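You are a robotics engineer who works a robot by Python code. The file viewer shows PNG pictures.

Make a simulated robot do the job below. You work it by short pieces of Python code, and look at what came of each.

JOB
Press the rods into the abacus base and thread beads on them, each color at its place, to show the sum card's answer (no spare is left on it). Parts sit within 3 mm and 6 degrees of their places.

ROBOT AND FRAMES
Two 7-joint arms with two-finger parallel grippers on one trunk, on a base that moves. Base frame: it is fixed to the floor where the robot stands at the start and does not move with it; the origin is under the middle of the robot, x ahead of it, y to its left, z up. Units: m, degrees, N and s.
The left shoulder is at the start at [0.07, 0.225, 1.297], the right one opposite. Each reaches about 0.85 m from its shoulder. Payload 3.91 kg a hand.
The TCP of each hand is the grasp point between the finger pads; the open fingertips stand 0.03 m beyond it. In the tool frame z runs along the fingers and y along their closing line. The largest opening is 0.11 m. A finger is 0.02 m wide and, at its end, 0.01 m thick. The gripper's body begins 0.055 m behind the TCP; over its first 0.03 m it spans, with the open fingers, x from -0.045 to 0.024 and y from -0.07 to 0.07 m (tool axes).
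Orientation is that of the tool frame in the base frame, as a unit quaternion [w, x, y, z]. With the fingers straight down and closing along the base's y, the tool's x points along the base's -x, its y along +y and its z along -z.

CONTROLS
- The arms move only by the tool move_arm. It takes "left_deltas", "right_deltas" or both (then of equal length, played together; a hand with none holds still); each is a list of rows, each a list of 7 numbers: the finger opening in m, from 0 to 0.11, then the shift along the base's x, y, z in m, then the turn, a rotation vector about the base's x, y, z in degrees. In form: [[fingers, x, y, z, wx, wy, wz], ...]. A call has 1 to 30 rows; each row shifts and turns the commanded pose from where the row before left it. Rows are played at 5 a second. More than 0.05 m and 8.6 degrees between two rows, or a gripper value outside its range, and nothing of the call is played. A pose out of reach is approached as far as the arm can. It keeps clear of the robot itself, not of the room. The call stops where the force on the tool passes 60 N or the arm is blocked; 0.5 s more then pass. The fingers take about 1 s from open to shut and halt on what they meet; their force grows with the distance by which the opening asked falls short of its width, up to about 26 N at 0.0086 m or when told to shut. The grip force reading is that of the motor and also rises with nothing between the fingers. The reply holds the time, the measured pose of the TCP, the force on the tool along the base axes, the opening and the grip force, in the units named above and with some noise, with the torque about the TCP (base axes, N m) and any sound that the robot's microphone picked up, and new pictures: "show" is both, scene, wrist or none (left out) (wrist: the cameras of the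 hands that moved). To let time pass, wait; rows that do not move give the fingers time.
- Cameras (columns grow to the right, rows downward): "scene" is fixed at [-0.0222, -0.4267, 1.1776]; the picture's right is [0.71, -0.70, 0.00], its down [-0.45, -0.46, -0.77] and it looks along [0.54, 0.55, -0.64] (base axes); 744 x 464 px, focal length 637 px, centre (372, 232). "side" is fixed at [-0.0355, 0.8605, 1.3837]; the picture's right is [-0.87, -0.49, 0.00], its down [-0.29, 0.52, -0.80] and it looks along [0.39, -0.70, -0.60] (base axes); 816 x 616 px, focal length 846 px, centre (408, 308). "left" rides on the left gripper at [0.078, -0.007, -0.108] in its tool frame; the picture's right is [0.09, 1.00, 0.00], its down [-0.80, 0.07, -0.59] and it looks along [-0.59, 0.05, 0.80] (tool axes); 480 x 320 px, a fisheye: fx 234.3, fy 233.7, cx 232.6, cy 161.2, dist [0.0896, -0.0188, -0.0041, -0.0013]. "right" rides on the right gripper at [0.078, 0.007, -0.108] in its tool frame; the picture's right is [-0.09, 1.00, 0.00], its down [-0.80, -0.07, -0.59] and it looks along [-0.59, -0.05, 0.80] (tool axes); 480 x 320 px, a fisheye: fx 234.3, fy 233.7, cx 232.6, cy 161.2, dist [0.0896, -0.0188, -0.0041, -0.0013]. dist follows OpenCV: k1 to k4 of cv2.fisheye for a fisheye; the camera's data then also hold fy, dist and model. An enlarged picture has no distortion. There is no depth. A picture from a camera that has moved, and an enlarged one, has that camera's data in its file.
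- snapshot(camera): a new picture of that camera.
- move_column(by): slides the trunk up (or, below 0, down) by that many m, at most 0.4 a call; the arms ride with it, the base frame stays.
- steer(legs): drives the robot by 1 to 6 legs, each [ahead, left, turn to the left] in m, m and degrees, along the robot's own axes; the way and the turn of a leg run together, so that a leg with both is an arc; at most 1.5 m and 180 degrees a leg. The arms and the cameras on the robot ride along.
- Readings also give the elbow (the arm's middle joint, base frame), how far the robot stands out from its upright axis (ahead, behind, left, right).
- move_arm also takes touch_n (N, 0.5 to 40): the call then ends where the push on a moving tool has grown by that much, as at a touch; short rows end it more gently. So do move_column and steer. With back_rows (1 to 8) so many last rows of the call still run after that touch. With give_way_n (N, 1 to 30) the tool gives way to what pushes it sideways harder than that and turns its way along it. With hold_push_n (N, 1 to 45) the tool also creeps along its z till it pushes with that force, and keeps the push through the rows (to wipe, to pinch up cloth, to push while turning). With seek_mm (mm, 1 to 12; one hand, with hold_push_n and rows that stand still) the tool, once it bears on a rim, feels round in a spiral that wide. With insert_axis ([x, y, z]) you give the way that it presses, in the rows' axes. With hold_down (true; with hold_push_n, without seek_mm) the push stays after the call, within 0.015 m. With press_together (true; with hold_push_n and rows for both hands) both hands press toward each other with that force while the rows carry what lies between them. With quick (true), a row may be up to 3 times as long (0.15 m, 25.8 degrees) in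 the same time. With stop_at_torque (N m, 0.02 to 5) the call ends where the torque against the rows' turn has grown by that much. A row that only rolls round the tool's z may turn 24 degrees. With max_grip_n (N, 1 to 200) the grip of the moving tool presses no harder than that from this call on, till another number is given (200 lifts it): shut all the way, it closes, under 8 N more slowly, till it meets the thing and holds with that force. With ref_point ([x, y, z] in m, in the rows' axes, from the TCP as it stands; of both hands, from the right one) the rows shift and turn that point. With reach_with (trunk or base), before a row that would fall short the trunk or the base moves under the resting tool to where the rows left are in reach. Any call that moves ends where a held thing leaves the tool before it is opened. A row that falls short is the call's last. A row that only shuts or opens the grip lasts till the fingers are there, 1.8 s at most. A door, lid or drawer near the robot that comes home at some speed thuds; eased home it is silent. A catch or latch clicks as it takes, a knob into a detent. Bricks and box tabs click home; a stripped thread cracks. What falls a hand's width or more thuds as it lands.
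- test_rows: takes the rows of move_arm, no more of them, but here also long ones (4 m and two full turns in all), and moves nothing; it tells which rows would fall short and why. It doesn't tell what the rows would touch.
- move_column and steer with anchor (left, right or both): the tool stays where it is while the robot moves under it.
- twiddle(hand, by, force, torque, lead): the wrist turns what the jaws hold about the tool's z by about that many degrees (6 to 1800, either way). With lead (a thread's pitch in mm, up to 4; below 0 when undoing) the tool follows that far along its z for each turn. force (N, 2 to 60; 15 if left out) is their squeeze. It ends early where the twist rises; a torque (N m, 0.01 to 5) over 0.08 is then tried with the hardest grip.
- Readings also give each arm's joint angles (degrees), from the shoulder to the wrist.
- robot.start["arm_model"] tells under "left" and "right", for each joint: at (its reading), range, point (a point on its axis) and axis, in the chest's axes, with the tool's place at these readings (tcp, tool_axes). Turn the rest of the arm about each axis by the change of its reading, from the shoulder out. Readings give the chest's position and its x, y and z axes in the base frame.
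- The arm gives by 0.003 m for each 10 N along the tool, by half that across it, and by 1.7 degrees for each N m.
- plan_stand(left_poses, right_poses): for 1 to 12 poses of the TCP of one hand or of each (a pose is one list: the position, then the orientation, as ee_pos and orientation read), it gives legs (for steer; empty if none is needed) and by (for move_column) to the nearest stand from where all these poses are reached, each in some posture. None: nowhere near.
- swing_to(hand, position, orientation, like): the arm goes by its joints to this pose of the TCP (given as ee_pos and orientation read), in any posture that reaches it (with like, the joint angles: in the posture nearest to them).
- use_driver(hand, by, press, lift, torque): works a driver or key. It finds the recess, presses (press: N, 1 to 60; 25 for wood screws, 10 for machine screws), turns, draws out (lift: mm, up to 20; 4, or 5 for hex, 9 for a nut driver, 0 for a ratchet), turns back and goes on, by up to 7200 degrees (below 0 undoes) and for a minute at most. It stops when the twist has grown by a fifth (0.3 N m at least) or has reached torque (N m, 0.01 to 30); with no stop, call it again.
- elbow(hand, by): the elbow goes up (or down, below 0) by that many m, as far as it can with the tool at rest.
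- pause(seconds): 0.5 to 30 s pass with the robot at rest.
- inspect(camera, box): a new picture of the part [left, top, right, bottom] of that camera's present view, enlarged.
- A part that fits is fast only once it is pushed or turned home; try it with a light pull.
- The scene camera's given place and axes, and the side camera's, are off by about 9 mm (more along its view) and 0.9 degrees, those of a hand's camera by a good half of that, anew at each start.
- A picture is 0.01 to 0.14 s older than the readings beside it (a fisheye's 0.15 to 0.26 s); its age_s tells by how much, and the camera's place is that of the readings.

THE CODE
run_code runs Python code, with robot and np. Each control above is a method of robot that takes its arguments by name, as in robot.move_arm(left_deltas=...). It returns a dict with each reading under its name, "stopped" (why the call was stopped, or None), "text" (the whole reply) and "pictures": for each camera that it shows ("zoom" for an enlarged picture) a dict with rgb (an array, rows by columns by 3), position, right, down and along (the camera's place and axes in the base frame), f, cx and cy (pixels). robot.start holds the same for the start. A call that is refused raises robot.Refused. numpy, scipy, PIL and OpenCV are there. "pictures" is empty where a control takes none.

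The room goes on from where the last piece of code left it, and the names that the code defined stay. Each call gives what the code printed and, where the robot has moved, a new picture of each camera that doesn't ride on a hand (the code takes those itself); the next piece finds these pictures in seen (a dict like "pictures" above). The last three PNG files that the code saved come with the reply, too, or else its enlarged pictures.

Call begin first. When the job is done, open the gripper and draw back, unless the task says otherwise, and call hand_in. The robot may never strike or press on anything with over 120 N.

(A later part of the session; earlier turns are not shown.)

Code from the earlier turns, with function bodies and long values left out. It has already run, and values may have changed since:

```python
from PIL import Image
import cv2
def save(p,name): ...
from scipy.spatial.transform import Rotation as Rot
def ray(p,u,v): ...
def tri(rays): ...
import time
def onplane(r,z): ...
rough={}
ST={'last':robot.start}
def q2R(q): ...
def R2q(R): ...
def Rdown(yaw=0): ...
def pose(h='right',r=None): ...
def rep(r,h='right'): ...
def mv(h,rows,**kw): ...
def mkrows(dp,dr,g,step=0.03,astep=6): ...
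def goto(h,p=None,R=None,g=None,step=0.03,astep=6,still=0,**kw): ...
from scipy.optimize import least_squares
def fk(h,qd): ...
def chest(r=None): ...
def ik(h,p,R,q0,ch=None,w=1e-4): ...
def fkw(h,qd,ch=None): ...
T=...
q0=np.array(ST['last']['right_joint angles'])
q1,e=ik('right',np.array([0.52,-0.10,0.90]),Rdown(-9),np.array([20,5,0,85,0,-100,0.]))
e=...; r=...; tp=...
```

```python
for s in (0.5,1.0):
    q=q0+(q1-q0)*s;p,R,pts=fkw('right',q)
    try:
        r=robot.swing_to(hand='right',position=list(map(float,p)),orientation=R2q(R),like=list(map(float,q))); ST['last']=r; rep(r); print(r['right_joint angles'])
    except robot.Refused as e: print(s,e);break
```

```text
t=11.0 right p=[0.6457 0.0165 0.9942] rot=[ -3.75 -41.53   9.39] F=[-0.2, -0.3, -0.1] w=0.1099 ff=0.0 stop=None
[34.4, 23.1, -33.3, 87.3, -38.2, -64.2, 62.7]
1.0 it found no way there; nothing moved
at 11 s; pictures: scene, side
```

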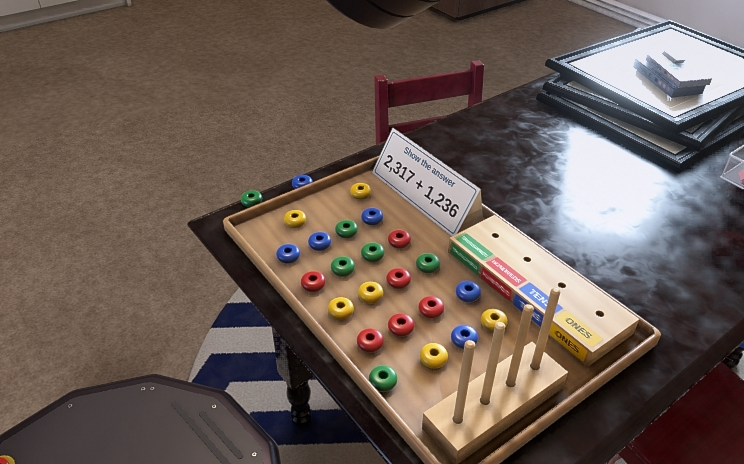

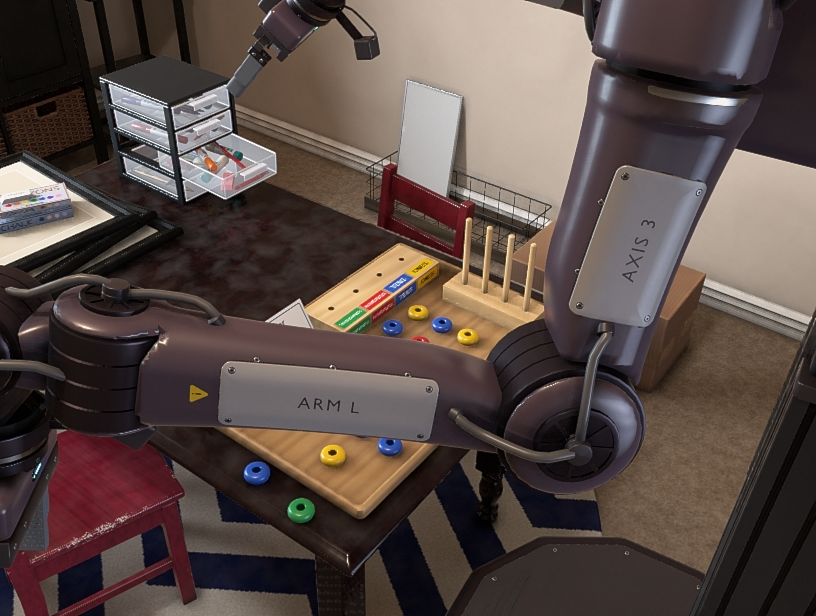

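```python
qa=np.array(ST['last']['right_joint angles'])
rows=[];pp,RR=pose('right')
for s in np.linspace(0,1,13)[1:]:
    p,R,_=fkw('right',qa+(q1-qa)*s); rows.append([0.11,*(p-pp),*(R*RR.inv()).as_rotvec(degrees=True)]);pp,RR=p,R
t=robot.test_rows(right_deltas=[list(map(float,x)) for x in rows]);print(t['text'])
if 'short' not in t['text']:
    r=mv('right',rows);print(r['text'])
```

```text
every row is in reach
clock: 16.6
left_ee_pos: [0.3837, 0.6777, 0.8806]
left_orientation: [0.035, -0.294, 0.949, 0.111]
left_contact_force: [-0.8, -0.1, 0.1]
left_torque: [-0.03, -0.03, -0.01]
left_grip_width: 0.1097
left_finger_force: 0.0
left_joint angles: [-1.0, 13.0, 32.1, 94.7, -6.6, -94.6, 8.5]
left_elbow: [0.1035, 0.4517, 1.011]
right_ee_pos: [0.5198, -0.1026, 0.9007]
right_orientation: [0.001, 0.081, 0.997, 0.0]
right_contact_force: [-0.4, -1.0, 0.3]
right_torque: [0.03, 0.0, -0.01]
right_grip_width: 0.1099
right_finger_force: 0.0
right_joint angles: [78.2, 40.8, -100.7, 76.5, -70.9, -3.6, 135.4]
right_elbow: [0.3251, -0.2553, 1.2464]
right joints allow a turn about the tool's z of: [30.0, -330.0]
trunk travel left (down, up): [-0.791, 0.149]
robot x, y, heading: [0.0207, 0.1484, 0.3]
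stands out: [0.555, 0.271, 0.592, 0.475]
chest position: [-0.0121, 0.154, 1.3036]
chest axes: [[0.9997, 0.0043, 0.0239], [-0.0043, 1.0, -0.0033], [-0.0239, 0.0032, 0.9997]]
at 17 s; pictures: scene, side
```

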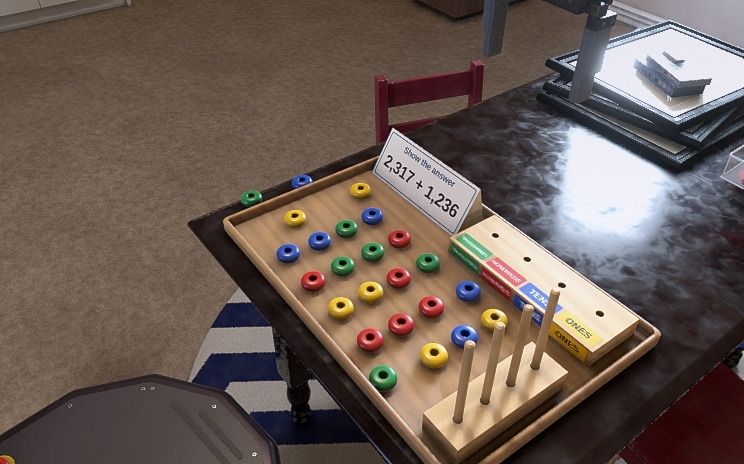

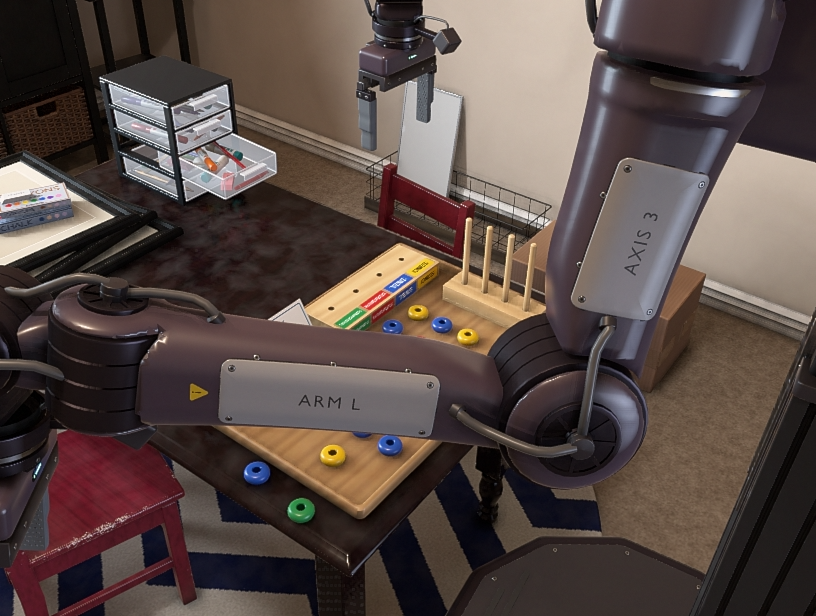

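```python
r=robot.move_column(by=-0.08); ST['last']=r; rep(r)
r=robot.move_column(by=-0.12,anchor='right'); ST['last']=r; print(r['text'])
def testpath(h,wps):
    pp,RR=pose(h);rows=[]
    for p,R in wps:
        rows.append([0.05,*(np.array(p)-pp),*(R*RR.inv()).as_rotvec(degrees=True)]);pp,RR=np.array(p),R
    return robot.test_rows(**{h+'_deltas':[list(map(float,x)) for x in rows]})['text']
for k,p in T.items():
    print(k,testpath('right',[(p,Rdown(-9))]))
```

```text
t=18.1 right p=[ 0.5195 -0.1     0.8211] rot=[ 0.34  0.   -9.18] F=[-0.2, -0.2, -0.1] w=0.1099 ff=0.1 stop=None
clock: 20.5
left_ee_pos: [0.3842, 0.6775, 0.6815]
left_orientation: [0.036, -0.293, 0.949, 0.11]
left_contact_force: [-0.2, -0.8, -0.5]
left_torque: [-0.04, 0.01, -0.02]
left_grip_width: 0.1097
left_finger_force: 0.0
left_joint angles: [-1.5, 12.5, 33.1, 95.7, -7.6, -94.9, 8.7]
left_elbow: [0.0971, 0.4501, 0.8054]
right_ee_pos: [0.5194, -0.1004, 0.8208]
right_orientation: [0.0, 0.081, 0.997, 0.001]
right_contact_force: [0.7, 0.8, -0.2]
right_torque: [-0.01, -0.03, 0.02]
right_grip_width: 0.1099
right_finger_force: 0.1
right_joint angles: [93.7, 45.2, -101.1, 86.9, -82.4, 4.2, 141.2]
right_elbow: [0.3165, -0.2767, 1.1097]
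trunk travel left (down, up): [-0.591, 0.349]
robot x, y, heading: [0.0207, 0.1484, 0.3]
stands out: [0.551, 0.271, 0.592, 0.494]
chest position: [-0.0074, 0.1525, 1.101]
chest axes: [[0.9997, 0.0043, 0.0238], [-0.0043, 1.0, -0.0032], [-0.0238, 0.0031, 0.9997]]
hTh hi every row is in reach
hTh lo every row is in reach
hOne hi every row is in reach
hOne lo every row is in reach
rod1 every row is in reach
rod1 hi every row is in reach
B0 every row is in reach
B2 every row is in reach
R5 every row is in reach
R5hi every row is in reach
at 20 s; pictures: scene, side
```

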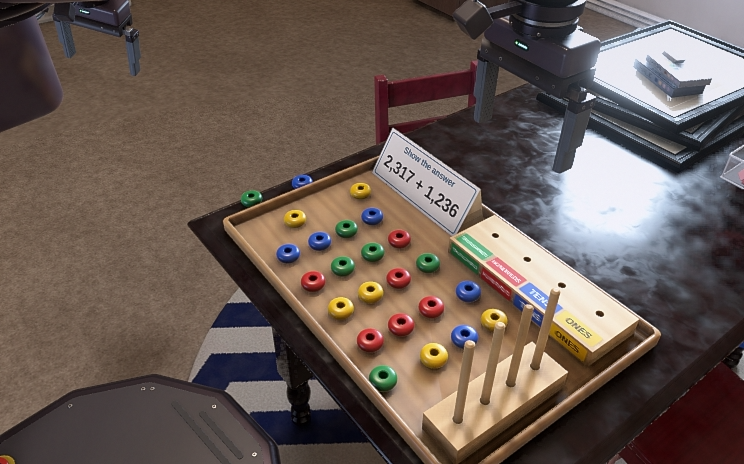

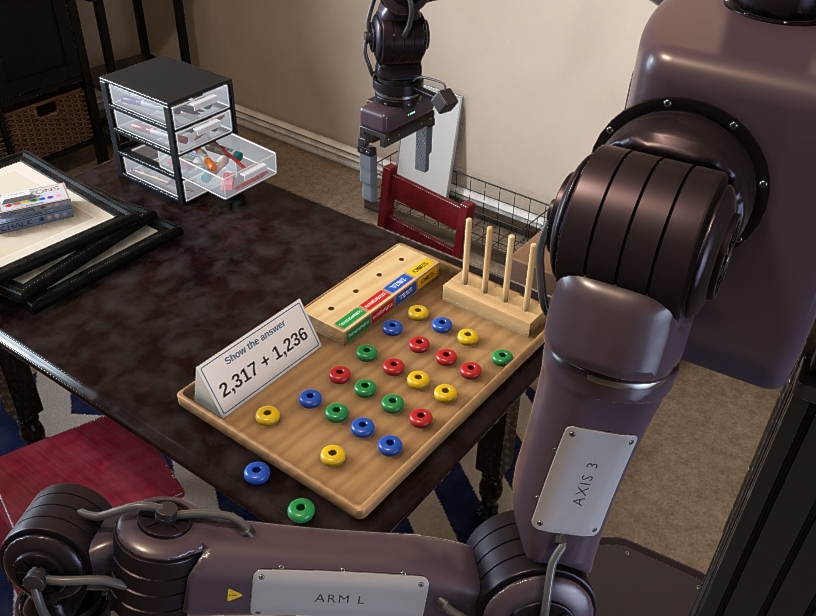

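```python
r=goto('right',[0.56,-0.10,0.75],Rdown(-9),still=2); rep(r); print(r['right_joint angles'])
r=robot.snapshot(camera='right'); P0=r['pictures']['right']; print(r.keys())
Image.fromarray(P0['rgb']).resize((960,640),Image.LANCZOS).save('a.png')
r=robot.inspect(camera='right',box=[120,40,360,200]); p=r['pictures']['zoom']; save(p,'b.png'); print({k:v for k,v in p.items() if k!='rgb'},p['rgb'].shape); print({k:v for k,v in P0.items() if k!='rgb'})
print(r['text'])
for i in range(6):
    r=robot.pause(seconds=0.5); rep(r)
```

```text
t=21.6 right p=[ 0.5591 -0.1011  0.7484] rot=[ 0.11  0.   -8.6 ] F=[0.2, 0.1, 0.3] w=0.1099 ff=0.1 stop=None
[93.4, 34.9, -116.2, 72.9, -68.3, 10.7, 137.9]
dict_keys(['stopped', 'text', 'taken', 'pictures'])
{'position': array([ 0.4835, -0.0823,  0.8584]), 'right': array([2.358e-01, 9.718e-01, 9.000e-04]), 'down': array([ 0.7813, -0.1901,  0.5945]), 'along': array([ 0.5779, -0.1395, -0.8041]), 'f': 403.7, 'cx': 222.5, 'cy': 325.9, 'age_s': 0.188} (480, 480, 3)
{'position': array([ 0.4835, -0.0823,  0.8584]), 'right': array([2.358e-01, 9.718e-01, 9.000e-04]), 'down': array([ 0.7813, -0.1901,  0.5945]), 'along': array([ 0.5779, -0.1395, -0.8041]), 'f': 234.3, 'cx': 232.6, 'cy': 161.2, 'fy': 233.7, 'dist': array([ 0.0896, -0.0188, -0.0041, -0.0013]), 'model': 'fisheye', 'age_s': 0.188}
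1.72 times; it has an f, cx and cy of its own
t=22.1 right p=[ 0.5595 -0.1012  0.7484] rot=[ 0.11  0.   -8.6 ] F=[0.5, 0.0, 0.2] w=0.1099 ff=0.0 stop=None
t=22.6 right p=[ 0.5595 -0.1012  0.7484] rot=[ 0.11  0.   -8.6 ] F=[0.1, 0.3, 0.8] w=0.1099 ff=0.0 stop=None
t=23.1 right p=[ 0.5595 -0.1012  0.7483] rot=[ 0.11  0.   -8.6 ] F=[-0.7, -0.9, 0.3] w=0.1099 ff=0.2 stop=None
t=23.6 right p=[ 0.5595 -0.1012  0.7483] rot=[ 0.11  0.   -8.6 ] F=[-0.7, 1.0, 0.2] w=0.1099 ff=0.0 stop=None
t=24.2 right p=[ 0.5595 -0.1012  0.7483] rot=[ 0.11  0.   -8.6 ] F=[0.1, 0.0, -0.2] w=0.1099 ff=0.1 stop=None
t=24.7 right p=[ 0.5595 -0.1012  0.7483] rot=[ 0.11  0.   -8.6 ] F=[-0.5, -0.2, 0.1] w=0.1099 ff=0.1 stop=None
at 25 s; pictures: scene, side, a.png, b.png
```

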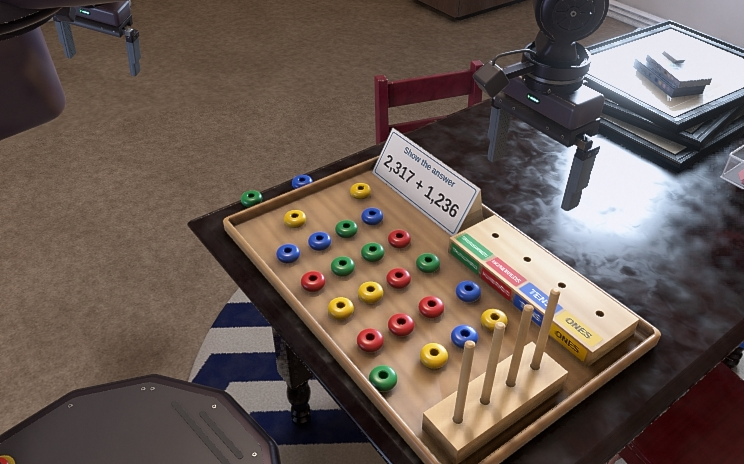

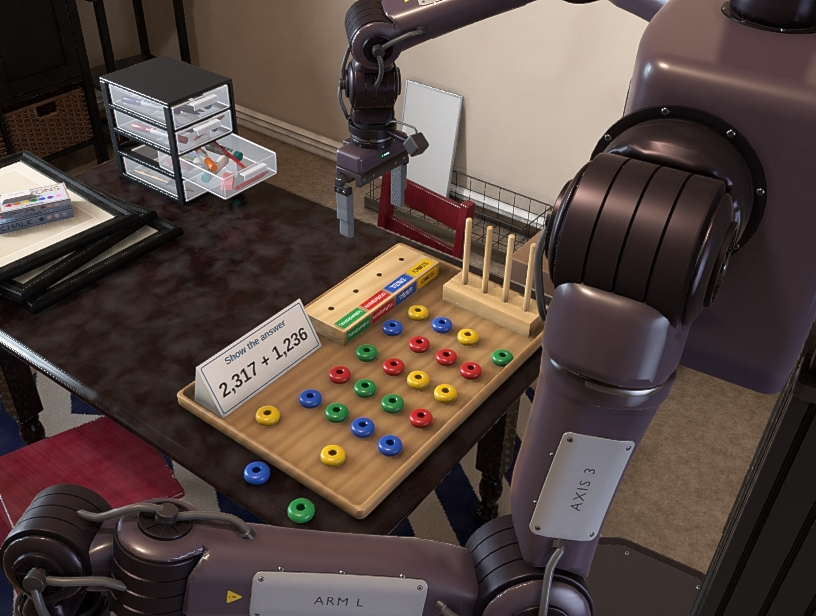

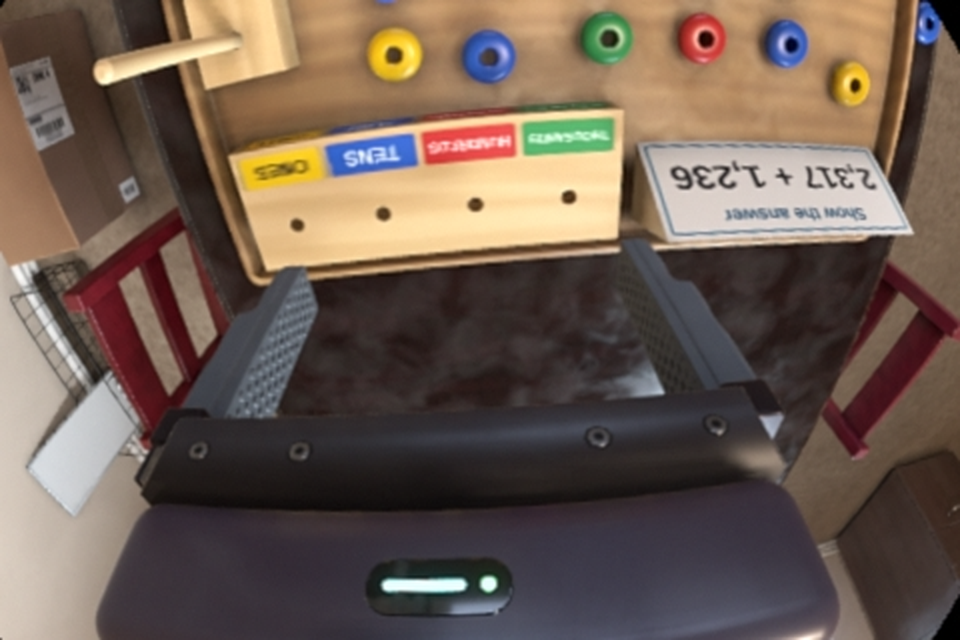

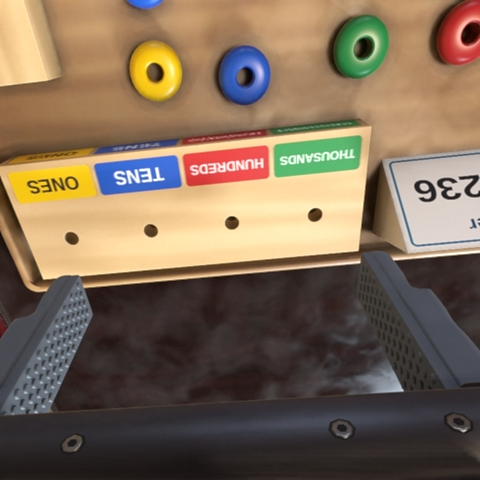

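```python
from scipy import ndimage as ndi
def camR(p):
    M=np.array([p['right'],p['down'],p['along']],float).T
    U,_,Vt=np.linalg.svd(M); return U@Vt
def projc(p,Xc):
    Xc=np.atleast_2d(Xc)
    if p.get('model')=='fisheye':
        r=np.hypot(Xc[:,0],Xc[:,1]);th=np.arctan2(r,Xc[:,2]);k=p['dist']
        td=th*(1+k[0]*th**2+k[1]*th**4+k[2]*th**6+k[3]*th**8);s=td/np.maximum(r,1e-12)
        return np.c_[p['cx']+p['f']*s*Xc[:,0],p['cy']+p['fy']*s*Xc[:,1]]
    return np.c_[p['cx']+p['f']*Xc[:,0]/Xc[:,2],p['cy']+p['f']*Xc[:,1]/Xc[:,2]]
HE={'right':np.zeros(6),'scene':np.zeros(6),'side':np.zeros(6),'left':np.zeros(6)}  # correction in camera axes: shift (m), rotvec (rad)
def campose(p,he=None):
    he=HE[p['cam']] if he is None else he
    R=camR(p); return np.array(p['position'],float)+R@he[:3],R@Rot.from_rotvec(he[3:]).as_matrix()
def proj(p,X):
    o,R=campose(p); return projc(p,(np.atleast_2d(X)-o)@R)
def pixdir(p,uv):
    uv=np.atleast_2d(uv).astype(float)
    if p.get('model')=='fisheye':
        K=np.array([[p['f'],0,p['cx']],[0,p['fy'],p['cy']],[0,0,1.]]);xy=cv2.fisheye.undistortPoints(uv[None],K,np.array(p['dist'],float))[0]
    else: xy=(uv-[p['cx'],p['cy']])/p['f']
    d=np.c_[xy,np.ones(len(xy))]; return d/np.linalg.norm(d,axis=1,keepdims=True)
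def cray(p,u,v):
    o,R=campose(p); return o,R@pixdir(p,[u,v])[0]
def snap(cam='right'):
    p=dict(robot.snapshot(camera=cam)['pictures'][cam]);p['cam']=cam;return p
def zoombox(cam,box):
    p=dict(robot.inspect(camera=cam,box=[float(round(b)) for b in box])['pictures']['zoom']);p['cam']=cam;return p
def zoomat(P,X,rad=0.03,minpx=20):
    uv=proj(P,X)[0];o,_=campose(P);h=max(minpx,P['f']*rad/np.linalg.norm(np.array(X)-o))
    H,W=P['rgb'].shape[:2]
    return zoombox(P['cam'],[max(0,uv[0]-h),max(0,uv[1]-h),min(W,uv[0]+h),min(H,uv[1]+h)])
def ortho(p,X,half=0.03,res=0.0002):
    # picture laid on the level plane through X; rows = -x (ahead is up), columns = -y
    n=int(2*half/res);g=(np.arange(n)-(n-1)/2)*res
    gx,gy=np.meshgrid(-g,-g,indexing='ij');pts=np.c_[gx.ravel()+X[0],gy.ravel()+X[1],np.full(n*n,X[2])]
    uv=proj(p,pts).astype(np.float32).reshape(n,n,2)
    im=cv2.remap(np.ascontiguousarray(p['rgb']),uv[...,0],uv[...,1],cv2.INTER_LINEAR,borderValue=(255,0,255))
    return im,(lambda c,r: np.array([X[0]-(r-(n-1)/2)*res,X[1]-(c-(n-1)/2)*res,X[2]]))
def tile(ims,cols=4,sz=240):
    ims=[cv2.resize(np.ascontiguousarray(i),(sz,sz),interpolation=cv2.INTER_AREA) for i in ims]
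    while len(ims)%cols: ims.append(np.zeros((sz,sz,3),np.uint8))
    return np.vstack([np.hstack(ims[i:i+cols]) for i in range(0,len(ims),cols)])
P=snap()
H0={}
for k,uv in zip(['hO','hT','hH','hTh'],[(148.5,112),(191.5,106.5),(237.5,102),(284.5,98.5)]):
    H0[k]=onplane(cray(P,*uv),0.56);print(k,H0[k].round(4))
ims=[]
for k,X in list(H0.items())+[(k,rough[k]) for k in('Y4','B3','G3','R0')]:
    z=zoomat(P,X,0.035);ims.append(z['rgb']);print(k,z['f'],z['cx'],z['cy'],z['rgb'].shape)
Image.fromarray(tile(ims)).save('a.png')
```

```text
hO [ 0.5853 -0.2298  0.56  ]
hT [ 0.5939 -0.167   0.56  ]
hH [ 0.603  -0.1042  0.56  ]
hTh [ 0.6121 -0.0409  0.56  ]
hO 1790.6 922.0 642.4 (480, 480, 3)
hT 1790.6 566.9 675.1 (480, 480, 3)
hH 1790.6 200.6 706.3 (480, 480, 3)
hTh 1790.6 -177.3 744.5 (480, 480, 3)
Y4 1601.0 471.5 1238.9 (480, 480, 3)
B3 1640.9 108.7 1250.2 (480, 480, 3)
G3 1519.2 -358.1 1273.0 (480, 480, 3)
R0 1376.4 -684.7 1237.1 (480, 480, 3)
at 25 s; pictures: a.png
```

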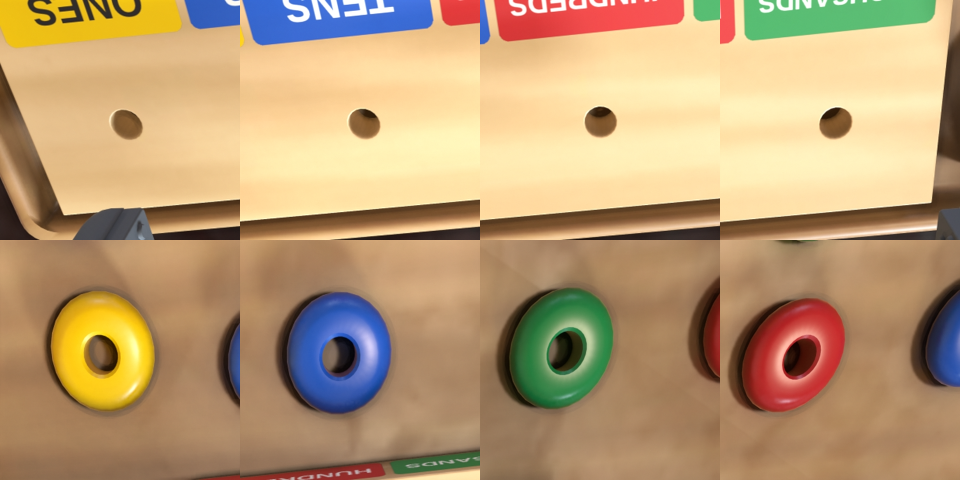

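```python
def colmask(im,c):
    hsv=cv2.cvtColor(cv2.GaussianBlur(im,(0,0),1.0),cv2.COLOR_RGB2HSV).astype(int);h,s,v=hsv[...,0],hsv[...,1],hsv[...,2]
    if c=='B': m=(h>98)&(h<125)&(s>90)&(v>35)
    if c=='G': m=(h>45)&(h<90)&(s>70)&(v>30)
    if c=='R': m=((h<5)|(h>168))&(s>120)&(v>60)
    if c=='Y': m=(h>19)&(h<35)&(s>165)&(v>100)
    return m
def robust_ell(c,it=4,th=1.5):
    c=c.astype(np.float32);keep=np.ones(len(c),bool)
    for i in range(it):
        (x,y),(a,b),an=cv2.fitEllipse(c[keep]);t=np.radians(an);d=c-[x,y]
        u=d@[np.cos(t),np.sin(t)];v=d@[-np.sin(t),np.cos(t)];e=(np.hypot(u/(a/2),v/(b/2))-1)*(a+b)/4
        keep=np.abs(e)<max(th,2*np.median(np.abs(e)))
    return ((x,y),(a,b),an),np.sqrt(np.mean(e**2))
def nearest_blob(m,amin):
    lab,n=ndi.label(m);best=None;c0=(np.array(m.shape)-1)/2
    for i in range(1,n+1):
        mm=lab==i
        if mm.sum()<amin: continue
        d=np.linalg.norm(np.array(ndi.center_of_mass(mm))-c0)
        if best is None or d<best[0]: best=(d,mm)
    return None if best is None else ndi.binary_fill_holes(best[1])
def contour(m):
    cs,_=cv2.findContours(m.astype(np.uint8),cv2.RETR_EXTERNAL,cv2.CHAIN_APPROX_NONE);return max(cs,key=len)[:,0,:]
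def det_bead(z,X,c):
    res=0.0002;im,back=ortho(z,X,0.035,res);m=nearest_blob(ndi.binary_opening(colmask(im,c),iterations=2),5000)
    if m is None: return None
    el,e=robust_ell(contour(m));vis=im.copy();cv2.ellipse(vis,el,(255,255,255),1)
    return dict(X=back(*el[0]),d=np.array(sorted(el[1]))*res,e=e*res,vis=vis)
def det_hole(z,X):
    res=0.0001;im,back=ortho(z,X,0.016,res);g=cv2.GaussianBlur(im.astype(np.float32).mean(2),(0,0),1.0)
    bg=np.median(g);m=nearest_blob(ndi.binary_opening(g<bg*0.78,iterations=2),2500)
    if m is None: return None
    el,e=robust_ell(contour(m));vis=im.copy();cv2.ellipse(vis,el,(0,255,255),1)
    return dict(X=back(*el[0]),d=np.array(sorted(el[1]))*res,e=e*res,vis=vis)
W=dict(rough);W.update(H0)
OBS=[]
def visible(P,X,mg=18):
    u,v=proj(P,X)[0];H,Wd=P['rgb'].shape[:2]
    if not(mg<u<Wd-mg and mg<v<H-mg): return False
    if P['cam']=='right':
        if v>185 or np.hypot(u-232,v-161)>190: return False
    return True
def observe(keys,cam='right',store=True,P=None):
    P=P or snap(cam);out={}
    for k in keys:
        X=W[k]
        if not visible(P,X): continue
        z=zoomat(P,X,0.04 if k[0]!='h' else 0.022,minpx=16)
        d=det_hole(z,X) if k[0]=='h' else det_bead(z,X,k[0])
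        if d is None: continue
        ok=(d['e']<0.00025 and d['d'][0]>0.85*d['d'][1]) if k[0]=='h' else (d['e']<0.0005 and 0.030<d['d'][0]<0.040 and d['d'][1]<0.05)
        d['ok']=ok;out[k]=d
        if ok and store:
            o,R=campose(z);dc=(d['X']-o)@R
            OBS.append(dict(k=k,cam=cam,pos=np.array(z['position'],float),R=camR(z),d=dc/np.linalg.norm(dc),view=ST.get('view',0)))
    ST['view']=ST.get('view',0)+1
    return out
o=observe(list(W))
for k,d in o.items(): print(k,d['X'].round(4),(d['d']*1000).round(1),round(d['e']*1000,2),d['ok'])
Image.fromarray(tile([d['vis'] for d in o.values()])).save('a.png')
```

```text
G3 [0.5143 0.0013 0.546 ] [32.8 33.3] 0.07 True
R0 [0.5224 0.0657 0.546 ] [32.8 34.4] 0.13 True
B3 [ 0.512  -0.0739  0.546 ] [32.6 32.9] 0.08 True
Y4 [ 0.496 -0.13   0.546] [33.2 33.6] 0.12 True
hO [ 0.5855 -0.2293  0.56  ] [10.6 11.2] 0.1 True
hT [ 0.5941 -0.1666  0.56  ] [10.9 11.1] 0.04 True
hH [ 0.6028 -0.1038  0.56  ] [11.1 11.2] 0.04 True
hTh [ 0.6116 -0.0409  0.56  ] [11.1 11.3] 0.04 True
at 25 s; pictures: a.png
```

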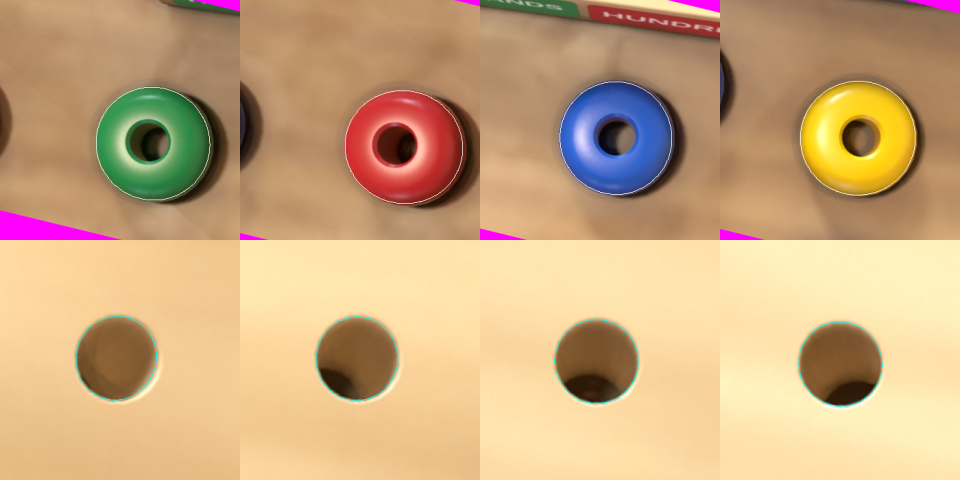

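```python
def Rtilt(yaw,pitch=0,roll=0): return Rot.from_euler('z',yaw,degrees=True)*Rot.from_euler('y',pitch,degrees=True)*Rot.from_euler('x',roll,degrees=True)*q2R([0,0,1,0])
def settle(t=0.5):
    r=robot.pause(seconds=t);ST['last']=r;return r
def safe_goto(p,R,**kw):
    t=testpath('right',[(p,R)])
    if 'short' in t: print('SKIP',p,t);return None
    r=goto('right',p,R,**kw);return settle()
t0=time.time()
views=[([0.47,-0.02,0.76],Rtilt(-9)),([0.45,0.09,0.72],Rtilt(-9)),([0.47,0.06,0.69],Rtilt(45)),([0.47,0.05,0.70],Rtilt(100))]
for p,R in views:
    r=safe_goto(p,R)
    if r is None: continue
    rep(r);print(r['right_joint angles'])
    o=observe(list(W));print([k+('' if d['ok'] else '?') for k,d in o.items()],time.time()-t0)
```

```text
t=27.2 right p=[ 0.4692 -0.0197  0.7622] rot=[ 0.    0.   -9.18] F=[-0.2, 0.2, 0.1] w=0.1099 ff=0.1 stop=None
[94.0, 38.0, -111.5, 98.1, -71.2, 1.8, 158.9]
['G0', 'G1', 'G2', 'G3', 'R0', 'R2', 'R3', 'R4', 'B0', 'B1', 'B3', 'B4', 'Y0?', 'Y2', 'Y4', 'Y5', 'hO?', 'hT', 'hH', 'hTh'] 45.3735568523407
t=29.0 right p=[0.451  0.0897 0.7183] rot=[ 0.11  0.   -9.18] F=[-0.2, 0.5, -0.1] w=0.1099 ff=0.1 stop=None
[85.0, 21.3, -107.6, 91.1, -70.9, -3.6, 168.9]
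['G0', 'G1', 'G2', 'G3', 'R0', 'R2?', 'R3', 'R4', 'R5', 'B0', 'B1', 'B3?', 'B4?', 'Y1?', 'Y2', 'Y3', 'Y4', 'Y5?'] 81.67123866081238
t=31.8 right p=[0.4719 0.0612 0.6902] rot=[-0.47 -0.12 45.18] F=[0.6, 0.1, -0.8] w=0.1099 ff=0.0 stop=None
[87.0, 20.9, -116.8, 86.8, -62.7, -0.4, 111.3]
['G0', 'G1', 'G2', 'G3', 'R0', 'R1', 'R2?', 'B0', 'B1', 'B2', 'B3', 'Y1?', 'Y2?', 'hH', 'hTh'] 113.89507913589478
t=34.9 right p=[0.4684 0.0489 0.7011] rot=[ 0.13  0.26 99.98] F=[0.1, 0.2, -0.1] w=0.1099 ff=0.0 stop=None
[96.1, 19.9, -127.0, 91.5, -55.5, 6.5, 61.3]
['G0', 'G1', 'G2', 'G3', 'R0', 'R1?', 'R2', 'R5', 'B0', 'B1', 'B2', 'Y0', 'Y2', 'Y3'] 146.29179072380066
at 35 s; pictures: scene, side, 153_zoom.png, 154_zoom.png, 155_zoom.png
```

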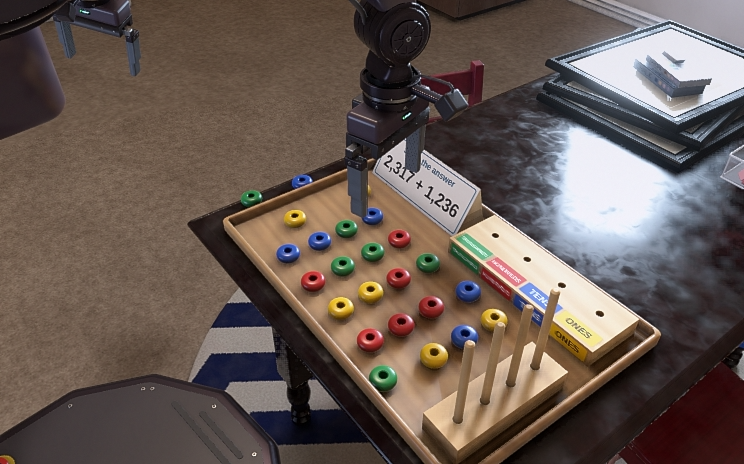

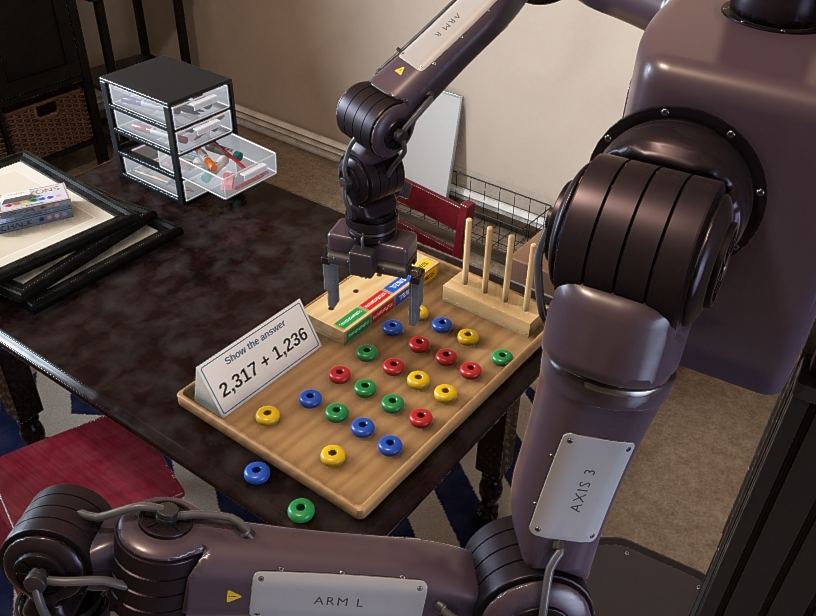

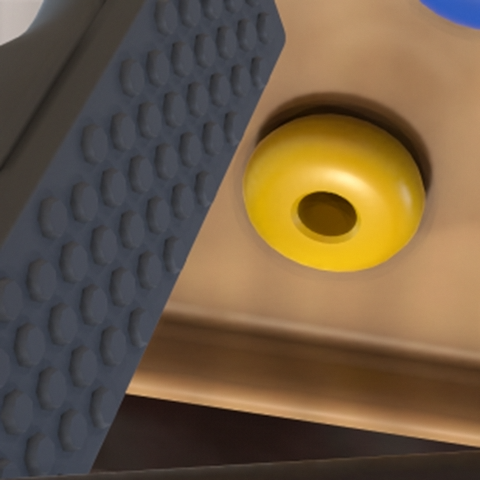

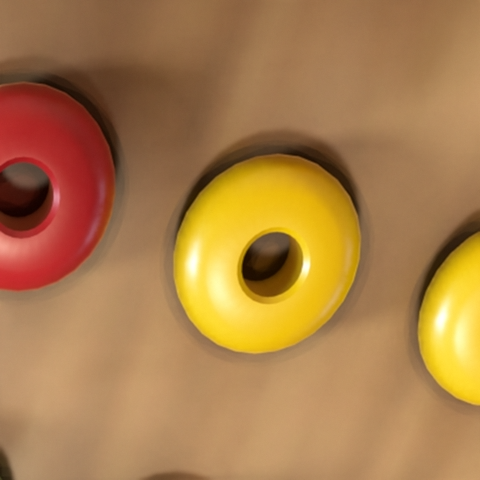

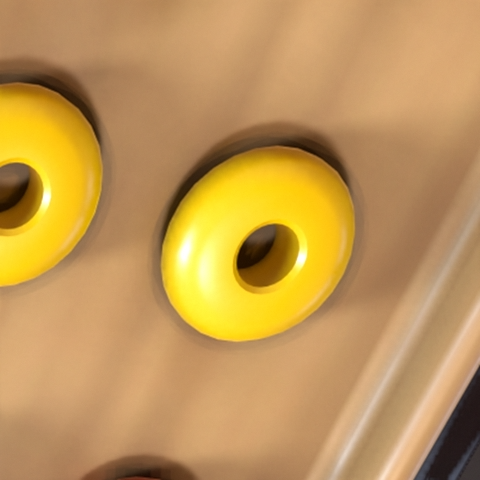

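```python
keys=['hO','hT','hH','hTh','Y4','B3','G3','R3','B4','R0']
views=[([0.56,-0.07,0.72],Rtilt(81)),([0.60,-0.13,0.66],Rtilt(81)),([0.60,-0.11,0.66],Rtilt(30)),([0.60,-0.12,0.65],Rtilt(-9)),([0.59,-0.10,0.68],Rtilt(-9,20)),([0.57,-0.08,0.70],Rtilt(-9,-15))]
for p,R in views:
    r=safe_goto(p,R)
    if r is None: continue
    rep(r);print(r['right_joint angles'])
    o=observe(keys);print([k+('' if d['ok'] else '?') for k,d in o.items()],time.time()-t0)
def BA(obs,verbose=True,viewsig=(0.0003,np.radians(0.08))):
    ks=sorted({o['k'] for o in obs});ks=[k for k in ks if sum(o['k']==k for o in obs)>=2];obs=[o for o in obs if o['k'] in ks]
    ki={k:i for i,k in enumerate(ks)}
    pos=np.array([o['pos'] for o in obs]);Rm=np.array([o['R'] for o in obs]);dd=np.array([o['d'] for o in obs]);idx=np.array([ki[o['k']] for o in obs])
    def res(x,raw=False):
        he=x[:6];X=x[6:].reshape(-1,3)[idx]
        o=pos+Rm@he[:3];dw=np.einsum('nij,nj->ni',Rm,Rot.from_rotvec(he[3:]).apply(dd))
        v=X-o;e=v-dw*np.sum(v*dw,1,keepdims=True)
        if raw: return e
        return np.r_[e.ravel()/0.0003,he[:3]/0.005,he[3:]/0.009]
    x0=np.r_[HE['right'],np.array([W[k] for k in ks]).ravel()]
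    s=least_squares(res,x0,loss='soft_l1',x_scale=0.001);e=res(s.x,True)
    cov=np.linalg.inv(s.jac.T@s.jac)
    if verbose:
        print('he',(s.x[:3]*1000).round(2),np.degrees(s.x[3:6]).round(3),'sd',(np.sqrt(np.diag(cov))[:3]*1000).round(2),np.degrees(np.sqrt(np.diag(cov))[3:6]).round(3),'rms mm',np.sqrt((e**2).sum(1).mean())*1000)
        for v in sorted({o['view'] for o in obs}):
            m=np.array([o['view']==v for o in obs]);print(' view',v,m.sum(),(e[m].mean(0)*1000).round(2),round(np.sqrt((e[m]**2).sum(1).mean())*1000,2))
    return s.x[:6],{k:s.x[6:].reshape(-1,3)[i] for k,i in ki.items()}
he,Xs=BA(OBS)
for k,X in Xs.items(): print(k,X.round(4))
```

```text
t=37.0 right p=[ 0.5587 -0.0681  0.7205] rot=[-0.25 -0.37 81.08] F=[-0.2, -0.3, 0.2] w=0.1099 ff=0.0 stop=None
[94.1, 28.0, -125.9, 72.6, -58.7, 13.9, 56.2]
['hH', 'hTh', 'B3', 'G3', 'R3', 'R0'] 175.36591005325317
t=38.7 right p=[ 0.6048 -0.1303  0.6613] rot=[-0.12 -0.12 80.83] F=[-0.4, 0.0, -0.2] w=0.1099 ff=0.1 stop=None
[83.6, 21.5, -129.5, 46.3, -54.4, 23.4, 43.6]
['hT?', 'hH?', 'hTh?', 'Y4?', 'B3?', 'G3?', 'R3', 'B4'] 192.39558863639832
t=41.4 right p=[ 0.5986 -0.1097  0.6595] rot=[ 0.23 -0.12 29.91] F=[0.8, 0.9, 0.4] w=0.1099 ff=0.1 stop=None
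[78.4, 23.1, -113.1, 44.9, -63.3, 12.2, 87.0]
['hO', 'hT', 'hH', 'hTh', 'B3', 'G3', 'R0'] 208.5687222480774
t=43.8 right p=[ 0.5987 -0.1212  0.6493] rot=[ 0.34 -0.34 -8.72] F=[-0.3, 0.2, -0.2] w=0.1099 ff=0.0 stop=None
[73.6, 23.0, -104.2, 39.2, -66.0, 6.6, 118.4]
['hO', 'hT', 'hH', 'hTh'] 218.49863958358765
t=48.8 right p=[ 0.5892 -0.0993  0.6801] rot=[ 1.5  19.48 -9.57] F=[0.0, -0.4, 0.1] w=0.1099 ff=0.0 stop=None
[57.7, 7.4, 9.0, 14.7, -47.4, -95.3, 47.6]
['hO?', 'hT', 'hH', 'hTh', 'Y4', 'B3', 'G3', 'R0'] 239.8868429660797
t=51.6 right p=[ 0.5703 -0.0813  0.6989] rot=[ -1.03 -13.68  -8.39] F=[-0.5, -0.3, 0.2] w=0.1099 ff=0.2 stop=None
[25.2, 8.1, 3.4, 74.8, -72.6, -84.4, 75.9]
['hO', 'hT', 'hH', 'hTh'] 250.92595171928406
he [ 1.54 -1.31 -8.79] [ 0.028 -0.087 -0.02 ] sd [0.37 0.42 0.49] [0.071 0.061 0.045] rms mm 0.4598354408128496
 view 0 8 [ 0.14  0.11 -0.04] 0.36
 view 1 17 [-0.09  0.03 -0.05] 0.2
 view 2 13 [-0.05 -0.   -0.02] 0.12
 view 3 11 [0.24 0.16 0.16] 0.36
 view 4 12 [-0.11 -0.16 -0.07] 0.24
 view 5 6 [0.6  0.12 0.03] 0.62
 view 6 2 [-0.02  0.01  0.02] 0.05
 view 7 7 [-0.78 -0.06  0.05] 0.96
 view 8 4 [-0.43  0.11 -0.16] 0.48
 view 9 7 [ 0.08 -0.72 -0.07] 0.77
 view 10 4 [0.49 0.06 0.25] 0.58
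B0 [0.5247 0.1338 0.5517]
B1 [0.4284 0.1452 0.5515]
B2 [0.3784 0.1552 0.5522]
B3 [ 0.5061 -0.0712  0.551 ]
B4 [ 0.4417 -0.1188  0.551 ]
G0 [0.4758 0.1389 0.5517]
G1 [0.4681 0.0743 0.5516]
G2 [0.4171 0.0822 0.5517]
G3 [0.5088 0.004  0.5515]
R0 [0.5169 0.0683 0.5515]
R2 [0.4568 0.0113 0.5512]
R3 [ 0.4491 -0.0562  0.5513]
R4 [ 0.3984 -0.0499  0.5512]
R5 [ 0.3522 -0.0411  0.5513]
Y2 [0.4102 0.0185 0.5515]
Y3 [0.3617 0.0243 0.5516]
Y4 [ 0.4902 -0.1269  0.5522]
hH [ 0.5944 -0.1007  0.5721]
hO [ 0.5785 -0.2248  0.5699]
hT [ 0.5857 -0.1617  0.5729]
hTh [ 0.6029 -0.0394  0.5721]
at 52 s; pictures: scene, side, 215_zoom.png, 216_zoom.png, 217_zoom.png
```

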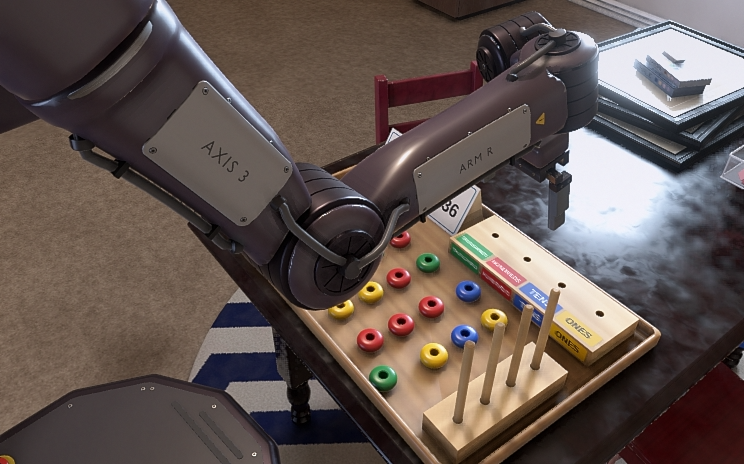

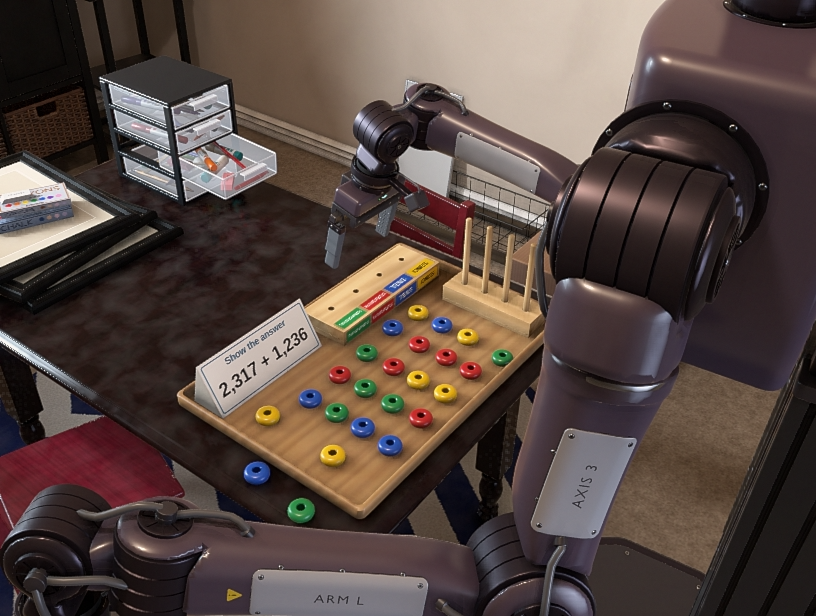

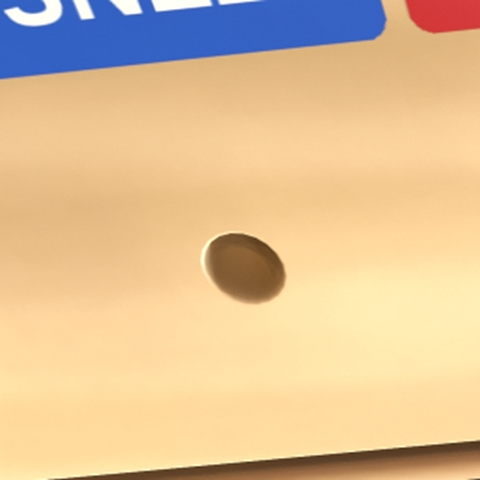

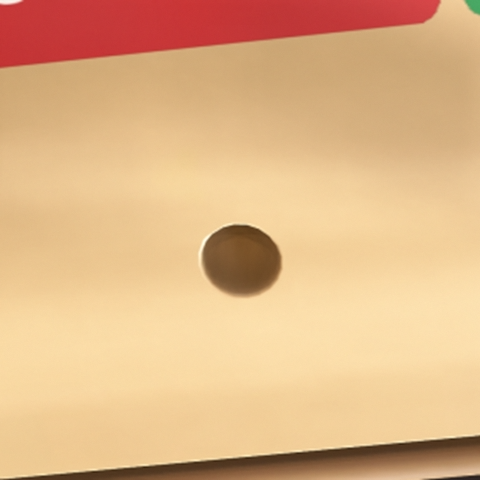

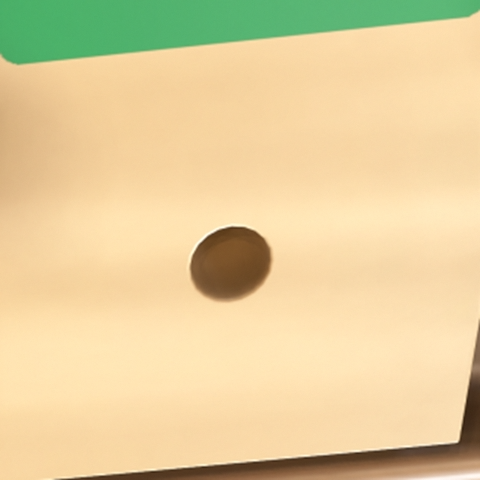

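```python
HE['right']=he;W.update(Xs)
r=safe_goto([0.56,-0.10,0.74],Rtilt(-9));rep(r);print(r['right_joint angles'],r['right_elbow'])
P=snap()
def nomtool(p):
    # tool pose from the reading
    return pose('right')
def draw(z,pts,col=(255,0,0),sc=1,im=None,closed=False):
    im=np.ascontiguousarray(z['rgb']).copy() if im is None else im
    uv=proj(z,np.array(pts))*sc
    cv2.polylines(im,[np.round(uv*16).astype(np.int32)],closed,col,1,cv2.LINE_AA,4);return im
tp,tR=pose('right');ims=[]
w=r['right_grip_width']/2
for s in(-1,1):
    X=tp+tR.apply([0,s*w,0.02]);z=zoomat(P,X,0.03)
    im=draw(z,tp+tR.apply([[0.01,s*w,-0.01],[0.01,s*w,0.03],[-0.01,s*w,0.03],[-0.01,s*w,-0.01]]))
    im=draw(z,tp+tR.apply([[0.01,s*w,0.03],[0.01,s*(w+0.01),0.03],[0.01,s*(w+0.01),0.0]]),im=im);ims.append(im)
Image.fromarray(np.hstack(ims)).save('a.png')
o,R=campose(P);print('cam in tool',tR.inv().apply(o-tp).round(4),tR.inv().apply(P['position']-tp).round(4));print(tR.inv().as_matrix()@camR(P))
```

```text
SKIP [0.56, -0.1, 0.74] right hand would fall short: row 1 (row 1: the arm would meet the robot's body; short by 0.006 m and 2.0 degrees; another posture of the arm reaches the last pose; with reach_with the robot looks for a place from which the rows are in reach)
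Traceback (most recent call last):
  File "code21", line 3, in <module>
    r=safe_goto([0.56,-0.10,0.74],Rtilt(-9));rep(r);print(r['right_joint angles'],r['right_elbow'])
                                             ~~~^^^
  File "code5", line 12, in rep
    print(f"t={r['clock']} {h} p={p.round(4)} rot={e.round(2)} F={r[h+'_contact_force']} w={r[h+'_grip_width']} ff={r[h+'_finger_force']} stop={r['stopped']}")
               ~^^^^^^^^^
TypeError: 'NoneType' object is not subscriptable
at 52 s; pictures: scene, side
```

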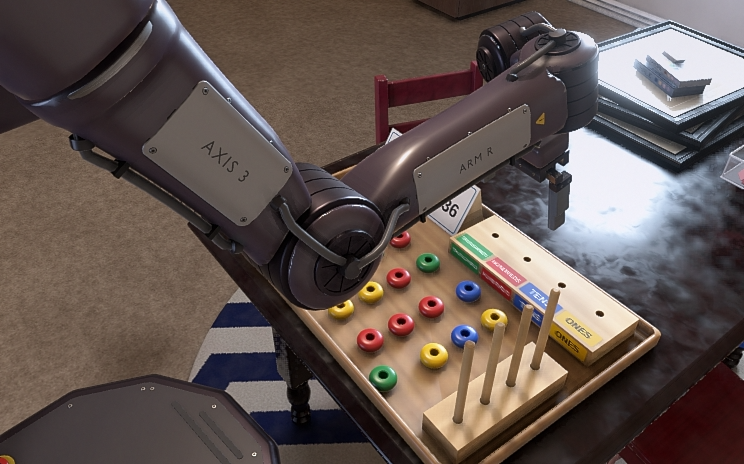

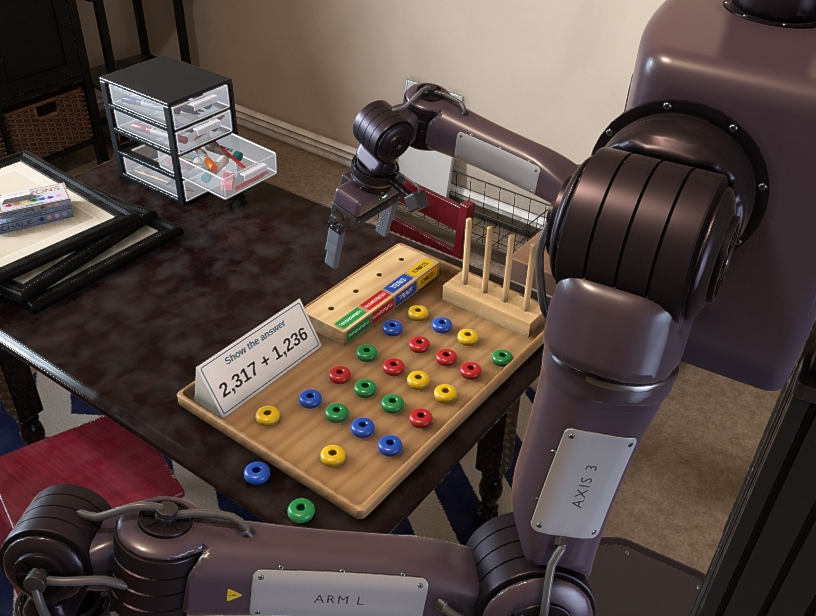

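```python
r=robot.move_column(by=0.18);ST['last']=r;rep(r)
qa=np.array(r['right_joint angles']);qb,e=ik('right',np.array([0.55,-0.10,0.93]),Rtilt(-9),np.array([93.4,34.9,-116.2,72.9,-68.3,10.7,137.9]));print(qb.round(1),e)
for s in np.linspace(0,1,7):
    q=qa+(qb-qa)*s;p,R,pts=fkw('right',q);print(round(s,2),p.round(3),R.apply([0,0,1]).round(2),pts[3].round(2))
for s in (0.5,1.0):
    q=qa+(qb-qa)*s;p,R,pts=fkw('right',q)
    try:
        r=robot.swing_to(hand='right',position=list(map(float,p)),orientation=R2q(R),like=list(map(float,q))); ST['last']=r; rep(r); print(r['right_joint angles'])
    except robot.Refused as e: print(s,e);break
```

```text
t=54.4 right p=[ 0.5707 -0.0819  0.879 ] rot=[ -1.15 -13.57  -8.51] F=[0.6, -0.5, -0.2] w=0.1099 ff=0.1 stop=None
[  93.6   35.7 -116.1   74.1  -68.5   10.3  138.6] 1.8898648714954825e-08
0.0 [ 0.57  -0.08   0.877] [ 0.23 -0.04 -0.97] [ 0.21 -0.11  1.03]
0.17 [0.623 0.01  0.946] [ 0.42  0.07 -0.9 ] [ 0.26 -0.13  1.06]
0.33 [0.632 0.076 0.979] [ 0.47  0.17 -0.87] [ 0.29 -0.15  1.11]
0.5 [0.619 0.099 0.976] [ 0.42  0.21 -0.88] [ 0.31 -0.17  1.15]
0.67 [0.601 0.071 0.954] [ 0.31  0.17 -0.94] [ 0.32 -0.19  1.2 ]
0.83 [ 0.579 -0.001  0.934] [ 0.17  0.08 -0.98] [ 0.32 -0.21  1.25]
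1.0 [ 0.55 -0.1   0.93] [-0.  0. -1.] [ 0.31 -0.23  1.29]
t=57.6 right p=[0.6198 0.1    0.9759] rot=[  9.97 -26.2   11.94] F=[0.6, -0.2, -0.4] w=0.1099 ff=0.1 stop=None
[61.9, 22.9, -60.8, 74.7, -68.5, -34.6, 109.1]
t=60.0 right p=[ 0.5507 -0.0989  0.933 ] rot=[ 0.23 -0.34 -9.18] F=[1.8, 0.5, 0.9] w=0.1099 ff=0.0 stop=None
[89.1, 36.5, -110.2, 73.0, -70.5, 6.2, 136.9]
at 60 s; pictures: scene, side
```

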